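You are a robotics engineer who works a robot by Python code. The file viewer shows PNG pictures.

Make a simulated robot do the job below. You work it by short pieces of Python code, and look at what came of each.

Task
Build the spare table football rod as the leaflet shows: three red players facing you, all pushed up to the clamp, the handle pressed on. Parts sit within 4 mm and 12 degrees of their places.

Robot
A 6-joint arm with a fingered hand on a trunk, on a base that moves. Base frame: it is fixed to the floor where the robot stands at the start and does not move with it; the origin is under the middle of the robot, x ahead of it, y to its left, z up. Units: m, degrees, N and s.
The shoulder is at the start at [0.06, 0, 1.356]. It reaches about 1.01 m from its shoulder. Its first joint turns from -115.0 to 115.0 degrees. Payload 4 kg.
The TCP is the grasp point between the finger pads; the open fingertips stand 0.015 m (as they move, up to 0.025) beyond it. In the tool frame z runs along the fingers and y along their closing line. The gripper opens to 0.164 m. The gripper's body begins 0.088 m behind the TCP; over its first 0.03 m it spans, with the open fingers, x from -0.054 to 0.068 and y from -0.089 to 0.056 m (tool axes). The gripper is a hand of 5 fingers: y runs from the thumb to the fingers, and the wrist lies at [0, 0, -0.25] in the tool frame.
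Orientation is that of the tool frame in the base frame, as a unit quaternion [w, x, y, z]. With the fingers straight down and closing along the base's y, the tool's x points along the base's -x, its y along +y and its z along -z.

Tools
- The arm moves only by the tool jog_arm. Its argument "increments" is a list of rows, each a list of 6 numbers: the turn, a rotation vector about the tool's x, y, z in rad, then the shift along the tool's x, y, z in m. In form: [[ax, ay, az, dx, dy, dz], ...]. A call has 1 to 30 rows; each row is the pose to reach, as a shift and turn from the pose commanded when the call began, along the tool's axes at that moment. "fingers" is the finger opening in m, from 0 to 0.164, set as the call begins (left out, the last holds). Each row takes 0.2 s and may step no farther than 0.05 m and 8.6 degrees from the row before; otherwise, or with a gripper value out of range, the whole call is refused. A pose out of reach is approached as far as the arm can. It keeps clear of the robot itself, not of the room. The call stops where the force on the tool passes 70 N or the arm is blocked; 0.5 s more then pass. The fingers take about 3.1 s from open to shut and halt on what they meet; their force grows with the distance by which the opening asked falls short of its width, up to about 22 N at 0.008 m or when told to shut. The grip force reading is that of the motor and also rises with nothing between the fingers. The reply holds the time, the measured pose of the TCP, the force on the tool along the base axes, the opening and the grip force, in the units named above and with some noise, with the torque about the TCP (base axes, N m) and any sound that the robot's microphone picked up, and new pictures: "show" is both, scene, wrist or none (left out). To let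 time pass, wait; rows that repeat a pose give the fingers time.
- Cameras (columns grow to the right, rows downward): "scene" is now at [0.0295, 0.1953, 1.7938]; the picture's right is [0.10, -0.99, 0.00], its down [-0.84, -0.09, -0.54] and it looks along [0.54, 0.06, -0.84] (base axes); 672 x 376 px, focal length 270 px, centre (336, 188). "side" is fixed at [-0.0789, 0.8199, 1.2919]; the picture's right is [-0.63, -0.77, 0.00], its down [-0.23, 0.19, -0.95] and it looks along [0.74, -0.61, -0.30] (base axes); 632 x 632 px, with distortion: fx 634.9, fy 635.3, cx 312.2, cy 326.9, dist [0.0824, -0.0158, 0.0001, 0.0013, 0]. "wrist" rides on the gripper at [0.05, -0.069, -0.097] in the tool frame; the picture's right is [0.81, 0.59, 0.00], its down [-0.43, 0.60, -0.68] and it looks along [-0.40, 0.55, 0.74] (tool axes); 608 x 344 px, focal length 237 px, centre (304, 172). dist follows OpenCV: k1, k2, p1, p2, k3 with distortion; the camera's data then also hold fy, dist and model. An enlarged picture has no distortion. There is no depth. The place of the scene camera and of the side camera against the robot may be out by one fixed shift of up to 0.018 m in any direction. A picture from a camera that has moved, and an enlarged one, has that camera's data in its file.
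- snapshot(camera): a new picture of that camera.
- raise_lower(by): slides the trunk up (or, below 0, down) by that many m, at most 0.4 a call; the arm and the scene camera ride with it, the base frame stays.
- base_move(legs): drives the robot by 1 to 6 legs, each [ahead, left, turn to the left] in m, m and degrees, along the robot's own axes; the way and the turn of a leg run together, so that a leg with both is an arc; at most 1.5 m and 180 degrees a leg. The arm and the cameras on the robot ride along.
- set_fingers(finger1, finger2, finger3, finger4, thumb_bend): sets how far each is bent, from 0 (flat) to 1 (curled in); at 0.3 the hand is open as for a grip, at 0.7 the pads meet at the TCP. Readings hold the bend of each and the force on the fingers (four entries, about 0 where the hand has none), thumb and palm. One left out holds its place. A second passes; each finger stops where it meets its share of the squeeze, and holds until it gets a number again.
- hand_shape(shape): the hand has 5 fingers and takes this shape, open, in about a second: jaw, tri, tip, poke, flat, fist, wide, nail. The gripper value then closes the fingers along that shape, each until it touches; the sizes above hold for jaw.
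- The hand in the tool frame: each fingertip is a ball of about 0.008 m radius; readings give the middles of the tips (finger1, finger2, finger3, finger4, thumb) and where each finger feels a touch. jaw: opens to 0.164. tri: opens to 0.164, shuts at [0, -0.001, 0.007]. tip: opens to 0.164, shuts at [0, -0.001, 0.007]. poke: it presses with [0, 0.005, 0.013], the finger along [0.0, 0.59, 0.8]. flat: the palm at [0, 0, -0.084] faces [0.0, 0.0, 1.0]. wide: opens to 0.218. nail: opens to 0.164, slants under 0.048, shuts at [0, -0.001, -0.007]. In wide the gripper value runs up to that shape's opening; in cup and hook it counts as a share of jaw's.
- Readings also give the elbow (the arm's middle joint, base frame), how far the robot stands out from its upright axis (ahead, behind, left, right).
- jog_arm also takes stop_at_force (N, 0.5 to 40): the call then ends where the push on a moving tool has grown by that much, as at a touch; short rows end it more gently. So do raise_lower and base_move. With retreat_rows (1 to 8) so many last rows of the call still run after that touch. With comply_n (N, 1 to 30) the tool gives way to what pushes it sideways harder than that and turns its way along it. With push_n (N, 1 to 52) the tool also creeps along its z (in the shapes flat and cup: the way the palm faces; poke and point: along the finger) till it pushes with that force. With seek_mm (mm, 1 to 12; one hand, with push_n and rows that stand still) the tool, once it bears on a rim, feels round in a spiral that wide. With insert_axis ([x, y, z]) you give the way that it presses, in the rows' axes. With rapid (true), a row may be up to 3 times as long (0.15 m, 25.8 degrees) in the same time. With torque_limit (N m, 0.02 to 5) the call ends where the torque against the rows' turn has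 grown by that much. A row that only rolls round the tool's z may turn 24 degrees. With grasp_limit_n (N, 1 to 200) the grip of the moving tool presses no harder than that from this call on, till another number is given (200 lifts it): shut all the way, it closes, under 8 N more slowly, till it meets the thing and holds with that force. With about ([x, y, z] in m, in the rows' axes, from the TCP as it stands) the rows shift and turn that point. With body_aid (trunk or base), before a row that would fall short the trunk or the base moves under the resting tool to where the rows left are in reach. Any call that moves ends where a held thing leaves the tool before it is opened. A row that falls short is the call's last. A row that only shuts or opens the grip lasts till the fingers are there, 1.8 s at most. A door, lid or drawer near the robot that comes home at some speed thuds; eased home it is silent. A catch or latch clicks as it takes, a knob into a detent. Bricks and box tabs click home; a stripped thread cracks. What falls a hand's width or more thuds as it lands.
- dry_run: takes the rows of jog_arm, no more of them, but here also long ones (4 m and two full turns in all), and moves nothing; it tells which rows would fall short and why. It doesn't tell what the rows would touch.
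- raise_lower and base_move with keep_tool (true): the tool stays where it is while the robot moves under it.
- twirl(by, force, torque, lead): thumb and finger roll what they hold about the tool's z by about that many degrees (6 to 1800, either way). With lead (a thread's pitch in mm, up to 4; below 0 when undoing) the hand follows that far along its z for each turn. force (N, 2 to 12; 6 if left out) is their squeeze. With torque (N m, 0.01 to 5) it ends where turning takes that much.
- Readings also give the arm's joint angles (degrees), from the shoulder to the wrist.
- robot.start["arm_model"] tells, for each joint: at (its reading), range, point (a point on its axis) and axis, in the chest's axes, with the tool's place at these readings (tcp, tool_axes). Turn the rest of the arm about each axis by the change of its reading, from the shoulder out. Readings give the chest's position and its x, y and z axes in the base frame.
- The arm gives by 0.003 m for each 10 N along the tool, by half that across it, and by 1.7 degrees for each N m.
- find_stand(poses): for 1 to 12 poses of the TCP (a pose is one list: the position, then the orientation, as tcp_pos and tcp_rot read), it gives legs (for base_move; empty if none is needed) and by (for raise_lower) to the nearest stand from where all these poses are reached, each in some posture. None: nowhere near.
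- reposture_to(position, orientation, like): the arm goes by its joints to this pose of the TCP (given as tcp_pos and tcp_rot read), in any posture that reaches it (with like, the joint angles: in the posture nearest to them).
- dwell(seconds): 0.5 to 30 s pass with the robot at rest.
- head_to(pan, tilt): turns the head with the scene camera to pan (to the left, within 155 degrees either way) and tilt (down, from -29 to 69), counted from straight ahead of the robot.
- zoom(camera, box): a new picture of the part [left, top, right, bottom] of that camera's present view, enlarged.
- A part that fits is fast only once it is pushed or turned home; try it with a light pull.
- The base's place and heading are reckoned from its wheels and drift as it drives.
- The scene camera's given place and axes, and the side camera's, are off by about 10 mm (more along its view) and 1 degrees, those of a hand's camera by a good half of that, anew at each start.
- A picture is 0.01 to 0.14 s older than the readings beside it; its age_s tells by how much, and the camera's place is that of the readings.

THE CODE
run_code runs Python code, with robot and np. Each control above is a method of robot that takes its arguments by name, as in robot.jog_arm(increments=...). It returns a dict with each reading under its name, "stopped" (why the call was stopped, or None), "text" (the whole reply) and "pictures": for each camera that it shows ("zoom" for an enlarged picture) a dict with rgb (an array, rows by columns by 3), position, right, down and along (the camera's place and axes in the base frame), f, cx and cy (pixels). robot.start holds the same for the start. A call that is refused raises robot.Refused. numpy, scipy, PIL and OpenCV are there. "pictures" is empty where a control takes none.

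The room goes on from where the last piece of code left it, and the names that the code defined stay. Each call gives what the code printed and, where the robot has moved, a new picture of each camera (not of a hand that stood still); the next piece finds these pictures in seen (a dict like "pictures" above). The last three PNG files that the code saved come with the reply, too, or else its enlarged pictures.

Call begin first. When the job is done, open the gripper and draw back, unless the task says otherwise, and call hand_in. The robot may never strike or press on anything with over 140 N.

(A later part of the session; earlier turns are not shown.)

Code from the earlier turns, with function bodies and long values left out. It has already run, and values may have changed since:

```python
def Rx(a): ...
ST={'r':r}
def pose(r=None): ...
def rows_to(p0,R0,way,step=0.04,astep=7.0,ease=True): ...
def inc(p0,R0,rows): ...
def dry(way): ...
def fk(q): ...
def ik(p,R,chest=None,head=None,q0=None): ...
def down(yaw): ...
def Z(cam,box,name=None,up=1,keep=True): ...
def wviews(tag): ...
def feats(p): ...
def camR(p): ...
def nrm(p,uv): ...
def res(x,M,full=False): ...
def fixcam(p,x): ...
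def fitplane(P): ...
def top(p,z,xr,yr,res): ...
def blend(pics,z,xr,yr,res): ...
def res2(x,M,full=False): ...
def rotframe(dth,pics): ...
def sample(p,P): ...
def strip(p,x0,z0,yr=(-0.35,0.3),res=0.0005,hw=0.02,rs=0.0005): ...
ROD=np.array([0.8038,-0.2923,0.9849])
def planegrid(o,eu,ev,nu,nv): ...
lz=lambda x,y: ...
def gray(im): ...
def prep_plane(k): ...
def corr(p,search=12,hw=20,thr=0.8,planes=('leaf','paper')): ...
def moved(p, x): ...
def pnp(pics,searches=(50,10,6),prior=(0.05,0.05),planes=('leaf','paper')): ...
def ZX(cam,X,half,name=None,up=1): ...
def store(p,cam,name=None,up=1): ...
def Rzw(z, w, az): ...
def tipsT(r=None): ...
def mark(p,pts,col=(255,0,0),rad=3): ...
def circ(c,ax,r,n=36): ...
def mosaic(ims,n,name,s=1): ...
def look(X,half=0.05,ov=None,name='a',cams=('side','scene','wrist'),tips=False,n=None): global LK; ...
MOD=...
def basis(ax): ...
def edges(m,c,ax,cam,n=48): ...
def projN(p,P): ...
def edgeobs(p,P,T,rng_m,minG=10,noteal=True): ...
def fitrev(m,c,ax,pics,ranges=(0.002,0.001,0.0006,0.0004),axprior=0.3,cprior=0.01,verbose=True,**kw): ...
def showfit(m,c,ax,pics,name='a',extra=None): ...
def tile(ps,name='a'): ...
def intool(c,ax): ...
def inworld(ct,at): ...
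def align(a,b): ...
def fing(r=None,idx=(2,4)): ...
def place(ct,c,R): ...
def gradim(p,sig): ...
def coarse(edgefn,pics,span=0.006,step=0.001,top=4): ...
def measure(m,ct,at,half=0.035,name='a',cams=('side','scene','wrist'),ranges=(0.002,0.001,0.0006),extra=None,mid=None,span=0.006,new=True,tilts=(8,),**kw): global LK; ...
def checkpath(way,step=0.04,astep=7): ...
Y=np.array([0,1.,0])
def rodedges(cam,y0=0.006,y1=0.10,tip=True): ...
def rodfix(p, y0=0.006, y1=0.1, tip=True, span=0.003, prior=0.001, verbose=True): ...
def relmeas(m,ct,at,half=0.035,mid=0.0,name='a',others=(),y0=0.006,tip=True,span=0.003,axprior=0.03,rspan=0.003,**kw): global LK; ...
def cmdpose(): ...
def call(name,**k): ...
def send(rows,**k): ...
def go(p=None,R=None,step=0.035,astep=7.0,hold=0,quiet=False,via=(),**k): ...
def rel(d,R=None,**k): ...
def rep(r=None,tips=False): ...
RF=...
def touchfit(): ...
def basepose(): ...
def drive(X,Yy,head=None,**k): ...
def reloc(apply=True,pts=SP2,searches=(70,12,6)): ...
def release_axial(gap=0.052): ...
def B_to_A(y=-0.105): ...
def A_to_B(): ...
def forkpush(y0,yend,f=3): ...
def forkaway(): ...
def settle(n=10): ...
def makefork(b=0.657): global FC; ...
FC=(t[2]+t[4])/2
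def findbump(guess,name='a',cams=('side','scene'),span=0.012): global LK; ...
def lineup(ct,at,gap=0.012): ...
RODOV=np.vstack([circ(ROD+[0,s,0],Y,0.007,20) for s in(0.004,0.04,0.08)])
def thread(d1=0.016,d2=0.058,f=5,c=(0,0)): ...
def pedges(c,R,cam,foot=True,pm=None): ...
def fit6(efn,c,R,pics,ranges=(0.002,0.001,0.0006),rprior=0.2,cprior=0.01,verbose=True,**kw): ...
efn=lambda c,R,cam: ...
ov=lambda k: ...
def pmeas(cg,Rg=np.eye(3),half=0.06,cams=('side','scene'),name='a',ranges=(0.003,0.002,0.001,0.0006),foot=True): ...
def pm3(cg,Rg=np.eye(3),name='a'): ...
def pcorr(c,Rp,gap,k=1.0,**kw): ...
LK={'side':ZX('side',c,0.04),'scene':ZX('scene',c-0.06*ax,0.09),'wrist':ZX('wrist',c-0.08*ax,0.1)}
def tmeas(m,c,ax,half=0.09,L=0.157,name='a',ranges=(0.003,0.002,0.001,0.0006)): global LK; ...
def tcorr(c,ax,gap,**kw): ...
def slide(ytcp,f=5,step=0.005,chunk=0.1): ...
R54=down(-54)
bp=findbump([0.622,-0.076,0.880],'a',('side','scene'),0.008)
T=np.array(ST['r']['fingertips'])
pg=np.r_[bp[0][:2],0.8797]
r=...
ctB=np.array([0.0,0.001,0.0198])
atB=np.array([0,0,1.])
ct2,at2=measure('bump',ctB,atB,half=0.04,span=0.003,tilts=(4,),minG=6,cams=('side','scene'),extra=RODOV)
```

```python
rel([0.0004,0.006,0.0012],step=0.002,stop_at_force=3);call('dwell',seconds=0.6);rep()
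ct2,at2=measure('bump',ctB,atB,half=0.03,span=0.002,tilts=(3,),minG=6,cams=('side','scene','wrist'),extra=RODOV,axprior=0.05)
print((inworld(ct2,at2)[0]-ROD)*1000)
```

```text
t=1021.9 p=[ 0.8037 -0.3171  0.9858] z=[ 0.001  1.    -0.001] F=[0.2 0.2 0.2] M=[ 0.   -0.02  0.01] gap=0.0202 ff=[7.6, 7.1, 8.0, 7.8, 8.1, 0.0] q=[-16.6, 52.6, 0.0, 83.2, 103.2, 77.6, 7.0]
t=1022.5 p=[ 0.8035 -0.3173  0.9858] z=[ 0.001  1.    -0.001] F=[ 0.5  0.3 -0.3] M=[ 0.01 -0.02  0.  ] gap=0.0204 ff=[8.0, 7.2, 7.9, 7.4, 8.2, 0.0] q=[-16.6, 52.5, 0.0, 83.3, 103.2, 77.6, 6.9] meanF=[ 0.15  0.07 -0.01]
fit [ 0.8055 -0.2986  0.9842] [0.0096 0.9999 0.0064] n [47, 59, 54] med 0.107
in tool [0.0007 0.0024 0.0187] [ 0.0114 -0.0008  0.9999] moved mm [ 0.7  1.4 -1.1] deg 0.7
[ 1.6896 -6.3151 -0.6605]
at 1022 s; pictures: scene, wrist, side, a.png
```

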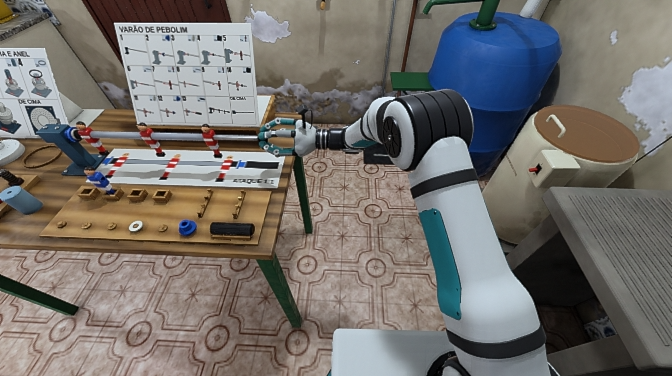

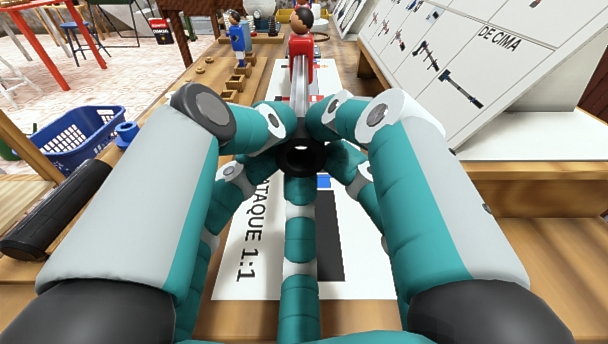

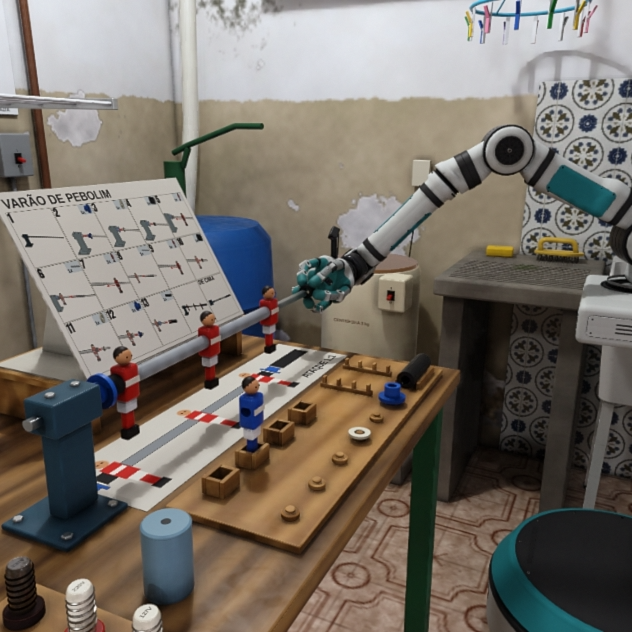

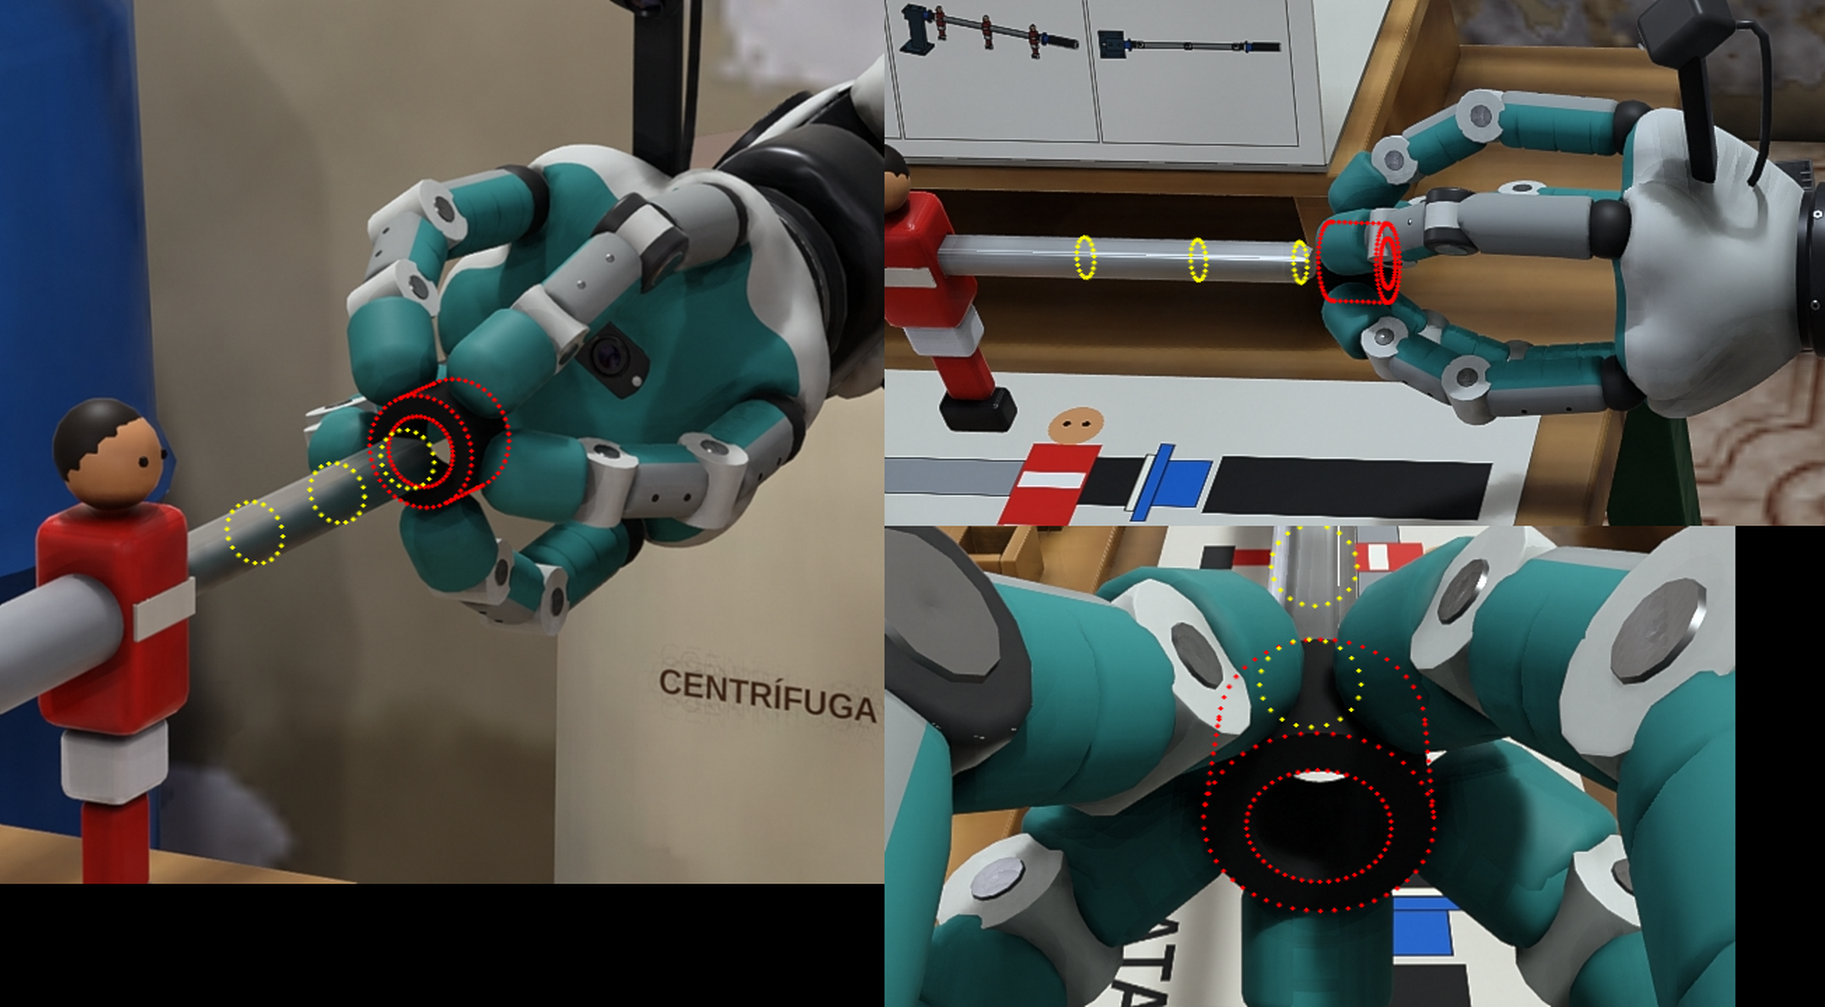

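```python
rel([-0.0012,0.001,0.0005],hold=1)
r=rel([0,0.016,0],step=0.0015,stop_at_force=5)
if not r['stopped']:
    r=slide(-0.221,step=0.004)
rep(tips=True)
look(pose()[0],0.07)
```

```text
t=1022.9 p=[ 0.8038 -0.3173  0.9869] z=[ 0.001  1.    -0.001] F=[-0.6 -0.3 -0.3] M=[-0.   -0.01  0.01] gap=0.0204 ff=[8.2, 7.1, 7.9, 7.3, 8.1, 0.1] q=[-16.7, 52.4, 0.0, 83.5, 103.3, 77.5, 6.9]
t=1025.5 p=[ 0.8023 -0.3017  0.9869] z=[ 0.001  1.    -0.001] F=[0.4 0.6 0.6] M=[-0.01  0.03  0.04] gap=0.0194 ff=[8.0, 6.8, 8.3, 7.2, 8.0, 0.0] q=[-18.1, 53.0, 0.0, 82.2, 104.2, 76.4, 7.3]
t=1030.2 p=[ 0.8027 -0.22    0.9863] z=[-0.001  1.     0.   ] F=[ 0.   0.1 -0.1] M=[-0.02 -0.01  0.02] gap=0.0194 ff=[8.0, 6.8, 8.5, 7.4, 8.1, 0.0] q=[-24.8, 57.4, 0.0, 73.5, 108.0, 70.5, 10.2] meanF=[-0.08 -0.13  0.09]
t=1030.2 p=[ 0.8027 -0.22    0.9863] z=[-0.001  1.     0.   ] F=[ 0.   0.1 -0.1] M=[-0.02 -0.01  0.02] gap=0.0194 ff=[8.0, 6.8, 8.5, 7.4, 8.1, 0.0] q=[-24.8, 57.4, 0.0, 73.5, 108.0, 70.5, 10.2]
  bend=[0.65, 0.65, 0.64, 0.65, 0.66] tips=[[0.017, -0.0049, 0.0077], [0.0112, 0.0149, 0.006], [-0.0107, 0.0146, 0.0077], [-0.0177, -0.0066, 0.0073], [-0.0007, -0.0169, 0.0072]] touch=[[0.0125, -0.0033, 0.0075], [0.0082, 0.0109, 0.0062], [-0.0071, 0.0104, 0.0073], [-0.0118, -0.0038, 0.0065], [0.0002, -0.0122, 0.0067]] meanF=[-0.08 -0.13  0.09]
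at 1030 s; pictures: scene, wrist, side, a.png
```

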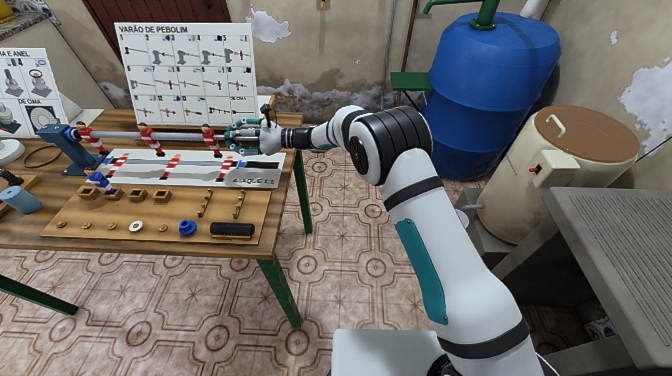

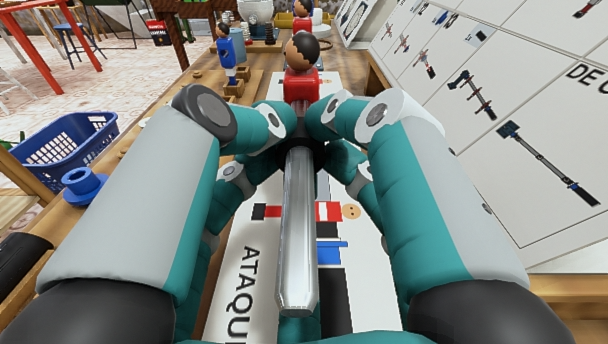

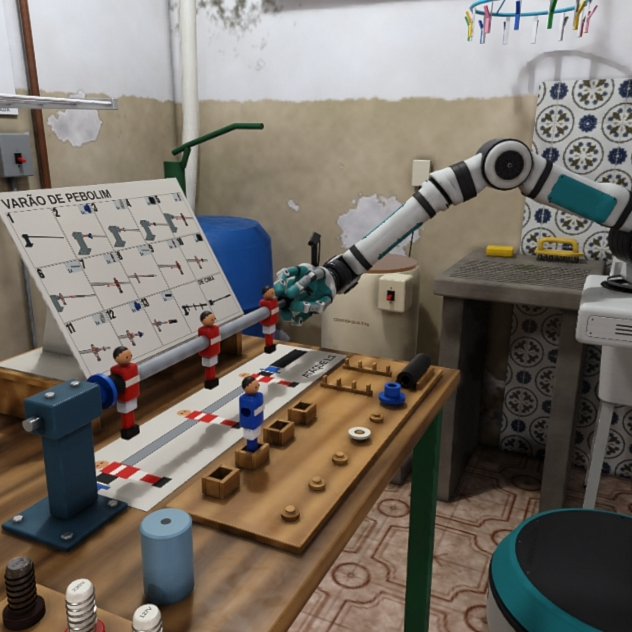

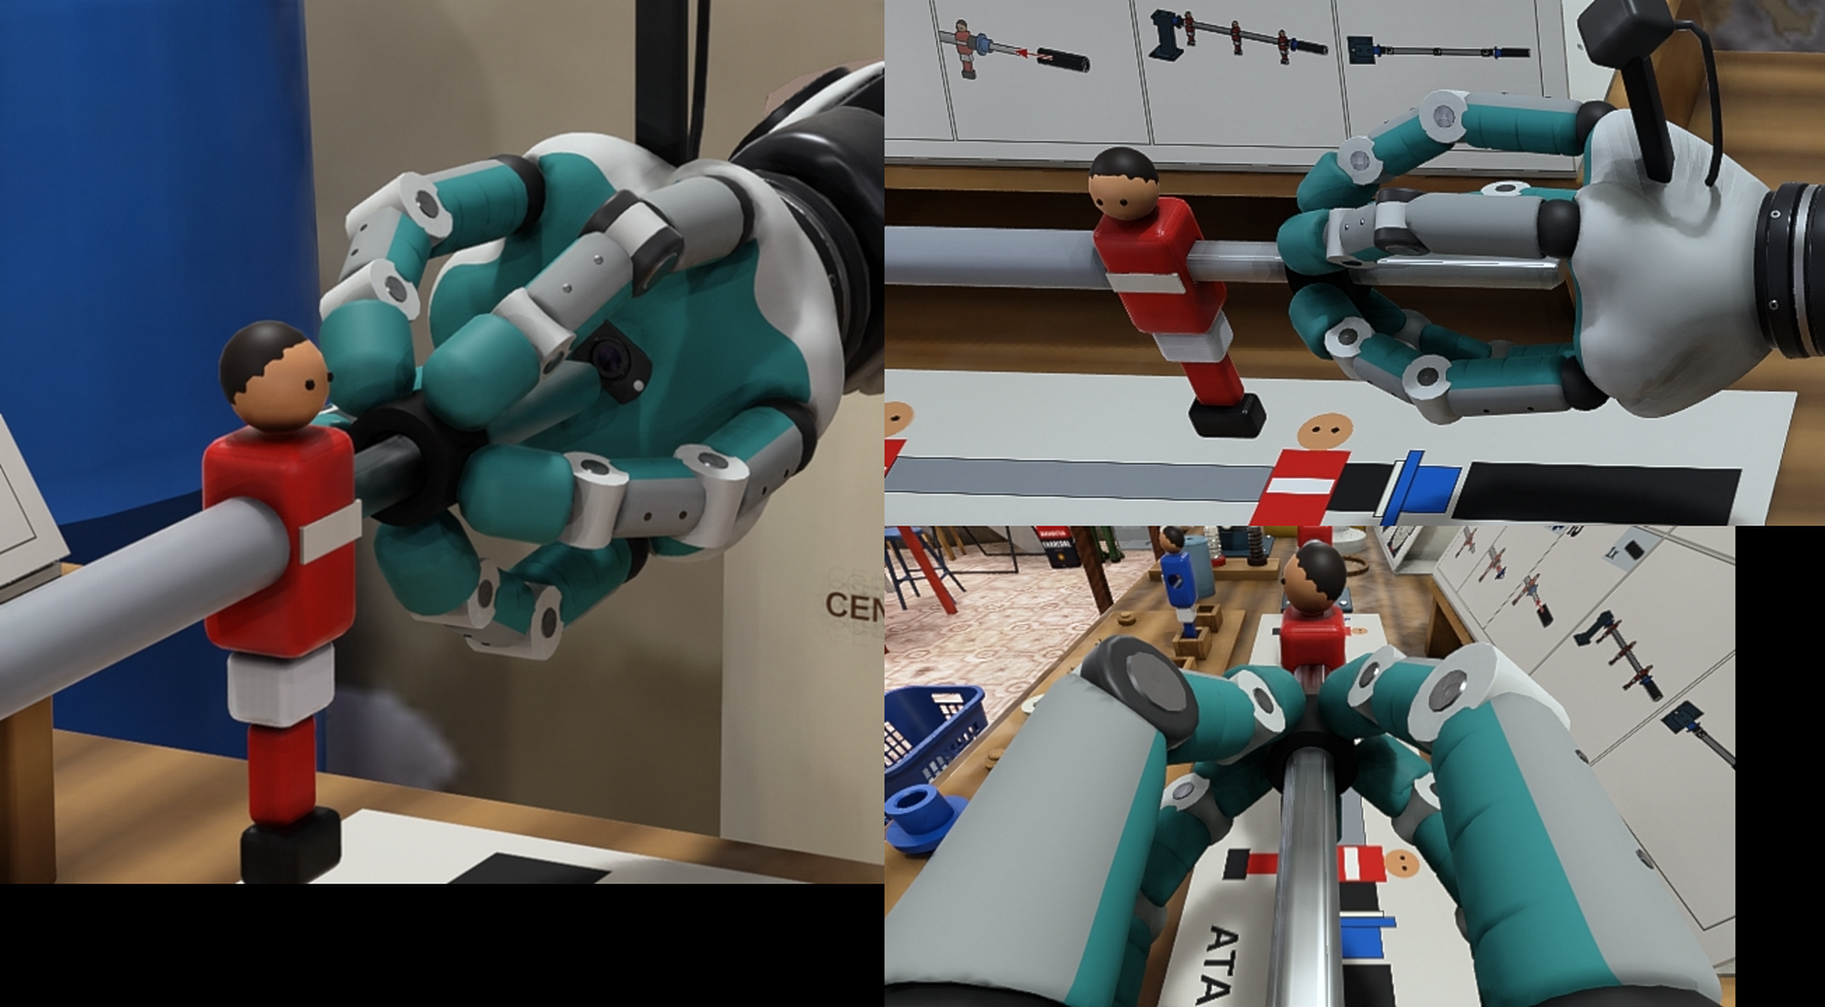

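```python
release_axial(0.046)
if not ST['r']['stopped']:
    B_to_A()
    makefork(0.664)
    print((np.array(ST['r']['fingertips'])-FC)@RF.T)
look([0.8038,-0.2,0.985],0.07,cams=('side','scene'))
c,ax=fitrev('bump',[0.8038,-0.200,0.984],Y,[LK['side'],LK['scene']],axprior=0.02,minG=6)
```

```text
t=1032.4 p=[ 0.8027 -0.22    0.9866] z=[-0.001  1.     0.   ] F=[ 0.1 -0.6 -0.9] M=[0.01 0.   0.01] gap=0.0468 ff=[0.1, 0.0, 0.0, 0.1, 0.1, 0.0] q=[-24.8, 57.4, 0.0, 73.5, 108.0, 70.5, 10.2] meanF=[-0.24 -0.21  0.04]
t=1033.2 p=[ 0.8027 -0.22    0.9866] z=[-0.001  1.     0.   ] F=[ 0.   0.5 -1.1] M=[ 0.02 -0.02  0.  ] gap=0.0468 ff=[0.0, 0.0, 0.0, 0.0, 0.0, 0.0] q=[-24.8, 57.4, 0.0, 73.5, 108.0, 70.5, 10.2] meanF=[-0.13  0.16  0.42]
t=1038.2 p=[ 0.8028 -0.3356  0.987 ] z=[-0.001  1.     0.   ] F=[-0.2  0.2 -0.1] M=[ 0.01 -0.03  0.02] gap=0.0468 ff=[0.0, 0.0, 0.1, 0.0, 0.0, 0.1] q=[-15.1, 51.7, 0.0, 84.7, 102.2, 78.7, 6.5]
t=1039.7 p=[ 0.7209 -0.3596  1.0681] z=[ 0.003  0.863 -0.505] F=[-0.7 -0.2 -0.1] M=[-0.02 -0.04 -0.01] gap=0.0468 ff=[0.0, 0.0, 0.1, 0.0, 0.0, 0.0] q=[-18.6, 22.2, 0.0, 100.0, 71.9, 58.7, 32.2]
t=1044.3 p=[ 0.7209 -0.3592  1.0682] z=[ 0.     0.864 -0.503] F=[-0.2 -0.4  0.6] M=[-0.01  0.03  0.01] gap=0.0468 ff=[0.0, 0.0, 0.1, 0.1, 0.1, 0.0] q=[-18.6, 53.1, 0.0, 98.5, 91.6, 54.5, -2.8]
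t=1048.5 p=[ 0.6199 -0.3096  1.1001] z=[ 0.  0. -1.] F=[ 0.7 -0.4 -1.1] M=[-0.01 -0.02  0.  ] gap=0.0468 ff=[0.0, 0.0, 0.1, 0.0, 0.0, 0.1] q=[-46.7, 42.4, 0.0, 88.2, 0.0, 49.2, 11.9]
t=1055.3 p=[ 0.6183 -0.3104  1.1012] z=[ 0.002 -0.001 -1.   ] F=[-0.  -1.  -0.1] M=[-0.02 -0.02  0.02] gap=0.0468 ff=[0.0, 0.0, 0.1, 0.0, 0.0, 0.0] q=[-17.2, 22.7, 0.0, 122.7, 0.2, 34.5, -17.8]
base [ 0.1487 -0.4512  1.3135]
t=1062.7 p=[ 0.6183 -0.3059  1.1023] z=[-0.     0.003 -1.   ] F=[ 0.4  0.5 -0.5] M=[0.01 0.   0.01] gap=0.0468 ff=[0.0, 0.0, 0.1, 0.0, 0.0, 0.0] q=[29.1, 23.9, 0.0, 120.3, 0.5, 35.6, -64.3]
base [ 0.155  -0.1004  1.7135]
reloc n 471 med mm 0.02 shift mm [ 4.3 -4. ] yaw -0.223
base [ 0.1597 -0.1022  1.4902]
fork [-0.005  -0.002   0.0066] 0.0304 [0.36, 0.36, 0.66, 1.0, 0.66]
[[-0.0451  0.0679 -0.0008]
 [ 0.0455  0.0684 -0.0007]
 [ 0.0152  0.0005 -0.0005]
 [ 0.0011  0.0262  0.0539]
 [-0.0152 -0.0005  0.0004]]
fit [ 0.8038 -0.1999  0.9837] [-0.0024  1.     -0.0029] n [116, 121] med 0.173
at 1081 s; pictures: scene, wrist, side, a.png
```

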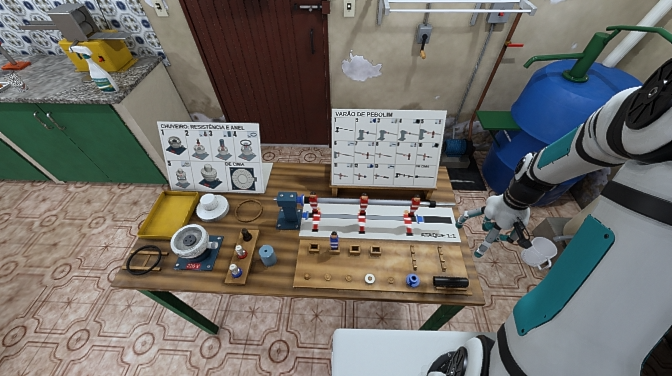

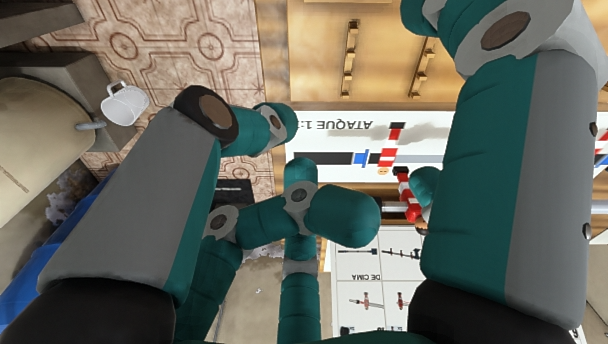

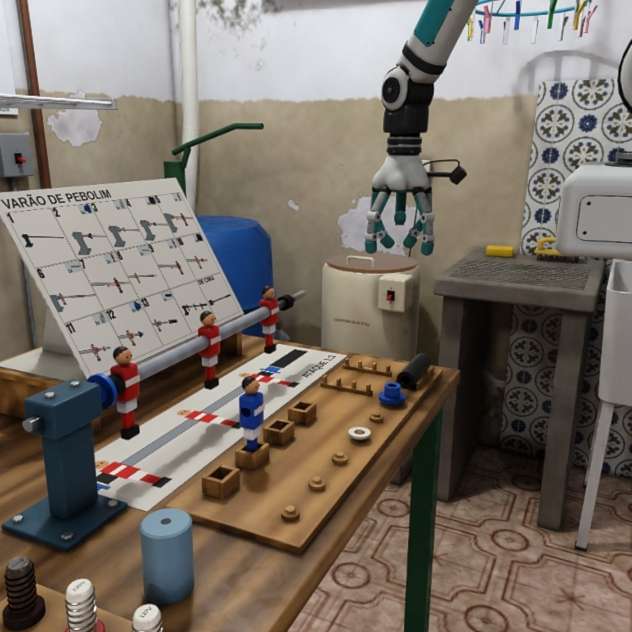

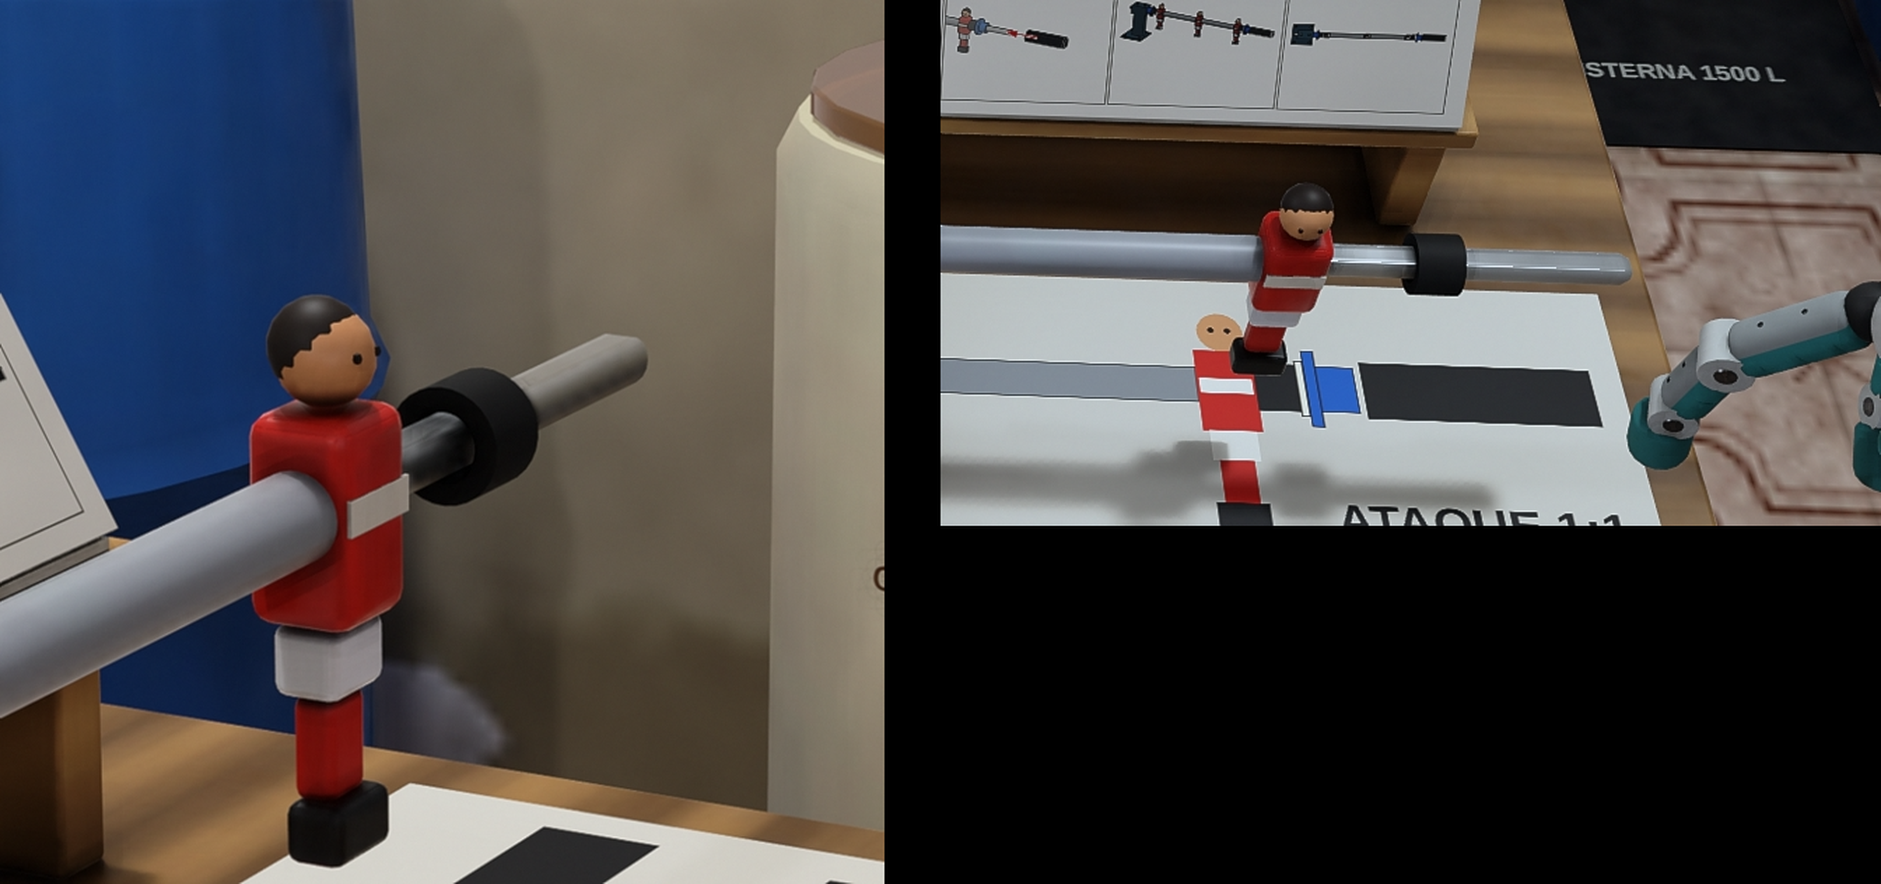

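```python
call('set_fingers',thumb_bend=0.654,finger3=0.654);settle()
t=np.array(ST['r']['fingertips']);FC=(t[2]+t[4])/2;print(FC,np.linalg.norm(t[2]-t[4]))
RF0=RF.copy() if 'RF0' not in globals() else RF0
RF=Rx(15)@RF0
print(((t-FC)@RF.T).round(4))
def fpush(y0,yend,f=3.5):
    go(place(FC,[0.8038,y0,1.08],RF),RF)
    r=go(place(FC,[0.8038,y0,1.015],RF),RF,step=0.02)
    r=go(place(FC,[0.8038,y0,0.9850],RF),RF,step=0.004,stop_at_force=3)
    if r['stopped']: return r
    r=go(place(FC,[0.8038,yend-0.012,0.9850],RF),RF,step=0.004,stop_at_force=4)
    if r['stopped']: return r
    r=go(place(FC,[0.8038,yend+0.008,0.9850],RF),RF,step=0.0015,stop_at_force=f)
    print('fork at',(pose()[0]+pose()[1]@FC));return r
r=fpush(-0.245,-0.1835-0.006)
look([0.8038,-0.18,0.995],0.06)
```

```text
[-0.0052 -0.0016  0.0057] 0.03413004541456105
[[-0.0455  0.066   0.016 ]
 [ 0.0451  0.0664  0.0162]
 [ 0.0171  0.0003 -0.0001]
 [ 0.0007  0.0115  0.058 ]
 [-0.0171 -0.0003  0.0001]]
t=1084.4 p=[ 0.8034 -0.241   1.0855] z=[-0.006  0.253 -0.967] F=[ 0.3 -0.   0.5] M=[ 0.    0.01 -0.02] gap=0.0591 ff=[0.0, 0.0, 0.1, 0.0, 0.0, 0.0] q=[20.7, 46.4, 0.0, 84.8, 17.1, 55.0, -47.9]
t=1085.5 p=[ 0.8037 -0.2395  1.0198] z=[ 0.002  0.256 -0.967] F=[-0.5 -0.9  0.8] M=[-0.02 -0.04  0.04] gap=0.0591 ff=[0.1, 0.1, 0.1, 0.0, 0.0, 0.1] q=[20.8, 53.1, 0.0, 83.7, 18.8, 49.4, -50.5]
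t=1087.6 p=[ 0.8043 -0.2405  0.9901] z=[ 0.002  0.255 -0.967] F=[-0.1 -0.9 -0.8] M=[0.01 0.04 0.02] gap=0.0591 ff=[0.0, 0.0, 0.1, 0.0, 0.1, 0.0] q=[20.7, 56.6, 0.0, 82.3, 19.4, 47.4, -51.3]
t=1090.3 p=[ 0.8039 -0.1961  0.9906] z=[ 0.002  0.264 -0.965] F=[-0.5  0.4 -0.1] M=[ 0.03 -0.01  0.02] gap=0.0591 ff=[0.1, 0.0, 0.1, 0.0, 0.2, 0.0] q=[17.0, 55.0, 0.0, 85.5, 21.1, 45.3, -49.2]
t=1093.4 p=[ 0.8043 -0.1839  0.9929] z=[ 0.002  0.261 -0.965] F=[ 0.3 -2.8  0. ] M=[-0.02 -0.02 -0.04] gap=0.0589 ff=[0.1, 0.1, 2.4, 0.0, 1.3, 0.0] q=[15.7, 54.5, 0.0, 86.4, 21.4, 44.6, -48.3]
  STOPPED: stopped in row 13: the force on the tool changed by as much as was asked; the commanded pose now lies on the row's line, as far along as the tool got
  stopped in row 13: the force on the tool changed by as much as was asked; the commanded pose now lies on the row's line, as far along as the tool got
fork at [ 0.8044 -0.1876  0.9859]
at 1093 s; pictures: scene, wrist, side, a.png
```

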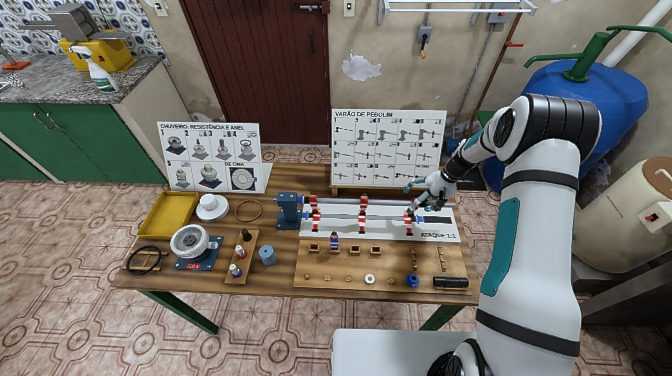

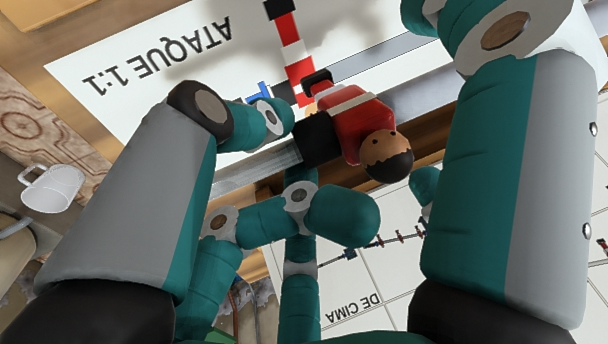

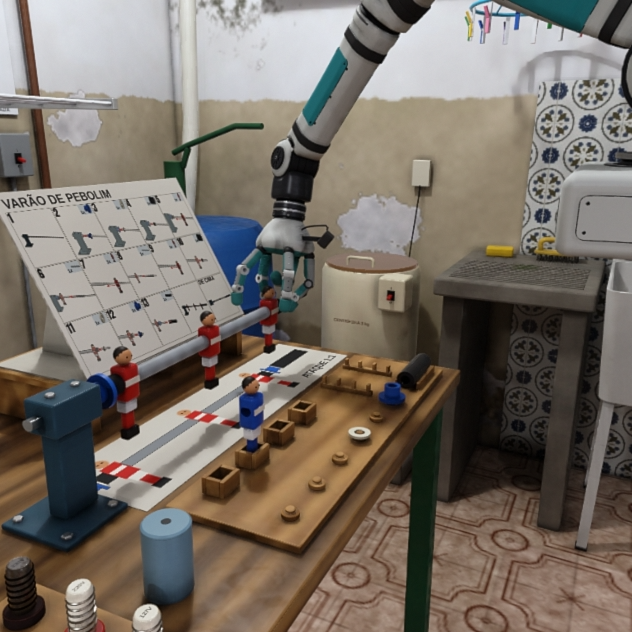

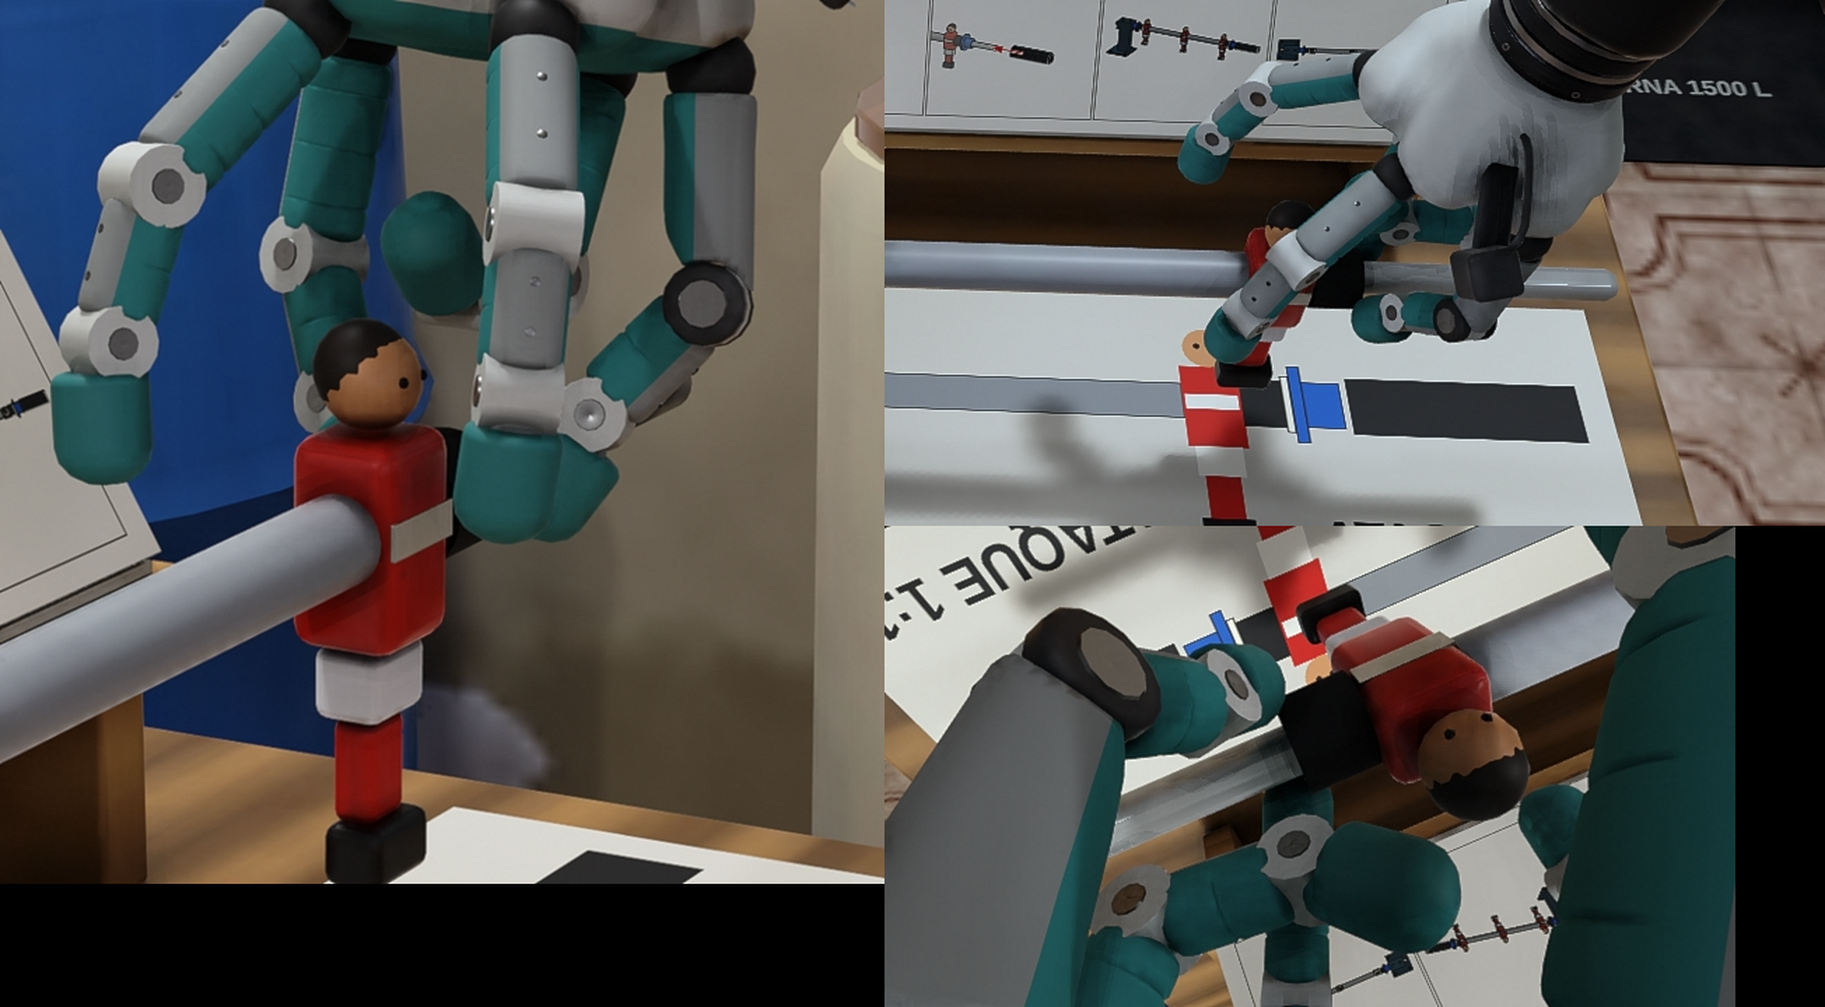

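```python
forkaway()
go([0.62,-0.15,1.05],R54)
call('hand_shape',shape='jaw');settle()
go(hold=2,fingers=0.05);settle()
print(MOD['wash'],MOD['bear'])
def findring(m,g,name='a',cams=('side','scene'),span=0.004,up=np.array([0,0,1.])):
    global LK
    g=np.array(g,float);LK={k:ZX(k,g,0.04) for k in cams};pics=list(LK.values())
    d,_=coarse(lambda cam:edges(MOD[m],g,up,cam),pics,span,0.001)
    c,ax=fitrev(m,g+d,up,pics,axprior=0.05,minG=6);showfit(m,c,ax,pics,name);return c,ax
wp=findring('wash',[0.5635,0.0125,0.872])
checkpath([(wp[0]+[0,0,0.1],R54),(wp[0]+[0,0,0.005],R54)],step=0.01)
look([0.8038,-0.17,0.985],0.07,cams=('side','scene'),name='b')
c,ax=fitrev('bump',[0.8038,-0.1635,0.984],Y,[LK['side'],LK['scene']],axprior=0.02,minG=6)
```

```text
t=1094.3 p=[ 0.8029 -0.1869  0.9902] z=[ 0.001  0.263 -0.965] F=[-0.   0.2 -0.5] M=[-0.01 -0.03 -0.02] gap=0.0589 ff=[0.1, 0.0, 0.0, 0.0, 0.0, 0.1] q=[16.0, 54.6, 0.0, 86.2, 21.4, 44.7, -48.6]
  STOPPED: stopped in row 3: the held thing left the tool; the commanded pose is now the measured one
  stopped in row 3: the held thing left the tool; the commanded pose is now the measured one
t=1096.8 p=[ 0.8046 -0.1953  1.0842] z=[ 0.001  0.263 -0.965] F=[-0.3 -0.1  1.1] M=[ 0.02 -0.02 -0.01] gap=0.0589 ff=[0.1, 0.0, 0.1, 0.0, 0.1, 0.0] q=[16.8, 44.6, 0.0, 88.3, 18.8, 52.3, -45.7]
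t=1098.5 p=[ 0.619  -0.1486  1.0504] z=[ 0.003 -0.003 -1.   ] F=[ 0.7  1.1 -0.5] M=[-0.02  0.02 -0.01] gap=0.0589 ff=[0.1, 0.1, 0.0, 0.0, 0.1, 0.0] q=[8.2, 25.8, 0.0, 129.1, 0.1, 24.6, -42.8]
t=1104.8 p=[ 0.6195 -0.1488  1.0502] z=[ 0.002 -0.001 -1.   ] F=[-0.2  0.2 -0.5] M=[-0.   -0.01 -0.01] gap=0.0501 ff=[0.0, 0.0, 0.0, 0.0, 0.0, 0.0] q=[8.3, 25.9, 0.0, 128.9, 0.2, 24.7, -42.9] meanF=[ 0.11  0.02 -0.1 ]
{'cyl': [(-0.004, 0, 0.016)], 'mouth': [(0, 0.0085, 1), (-0.004, 0.0085, -1)]} {'cyl': [(-0.018, 0, 0.013), (-0.024, -0.018, 0.022)], 'mouth': [(0, 0.0085, 1), (-0.024, 0.0085, -1)]}
fit [0.5636 0.0121 0.8715] [-0.0036 -0.0015  1.    ] n [122, 125] med 0.145
min [-17.3  26.6   0.  124.6  -2.4   1.5 -41.3] max [  7.   53.6   0.  132.9  -0.1  23.8 -14.8] maxstep [1.5 1.7 0.  0.9 0.8 1.1 1.5]
fit [ 0.8038 -0.1633  0.9837] [-0.0063  1.     -0.0069] n [74, 102] med 0.249
at 1106 s; pictures: scene, wrist, side, a.png, b.png
```

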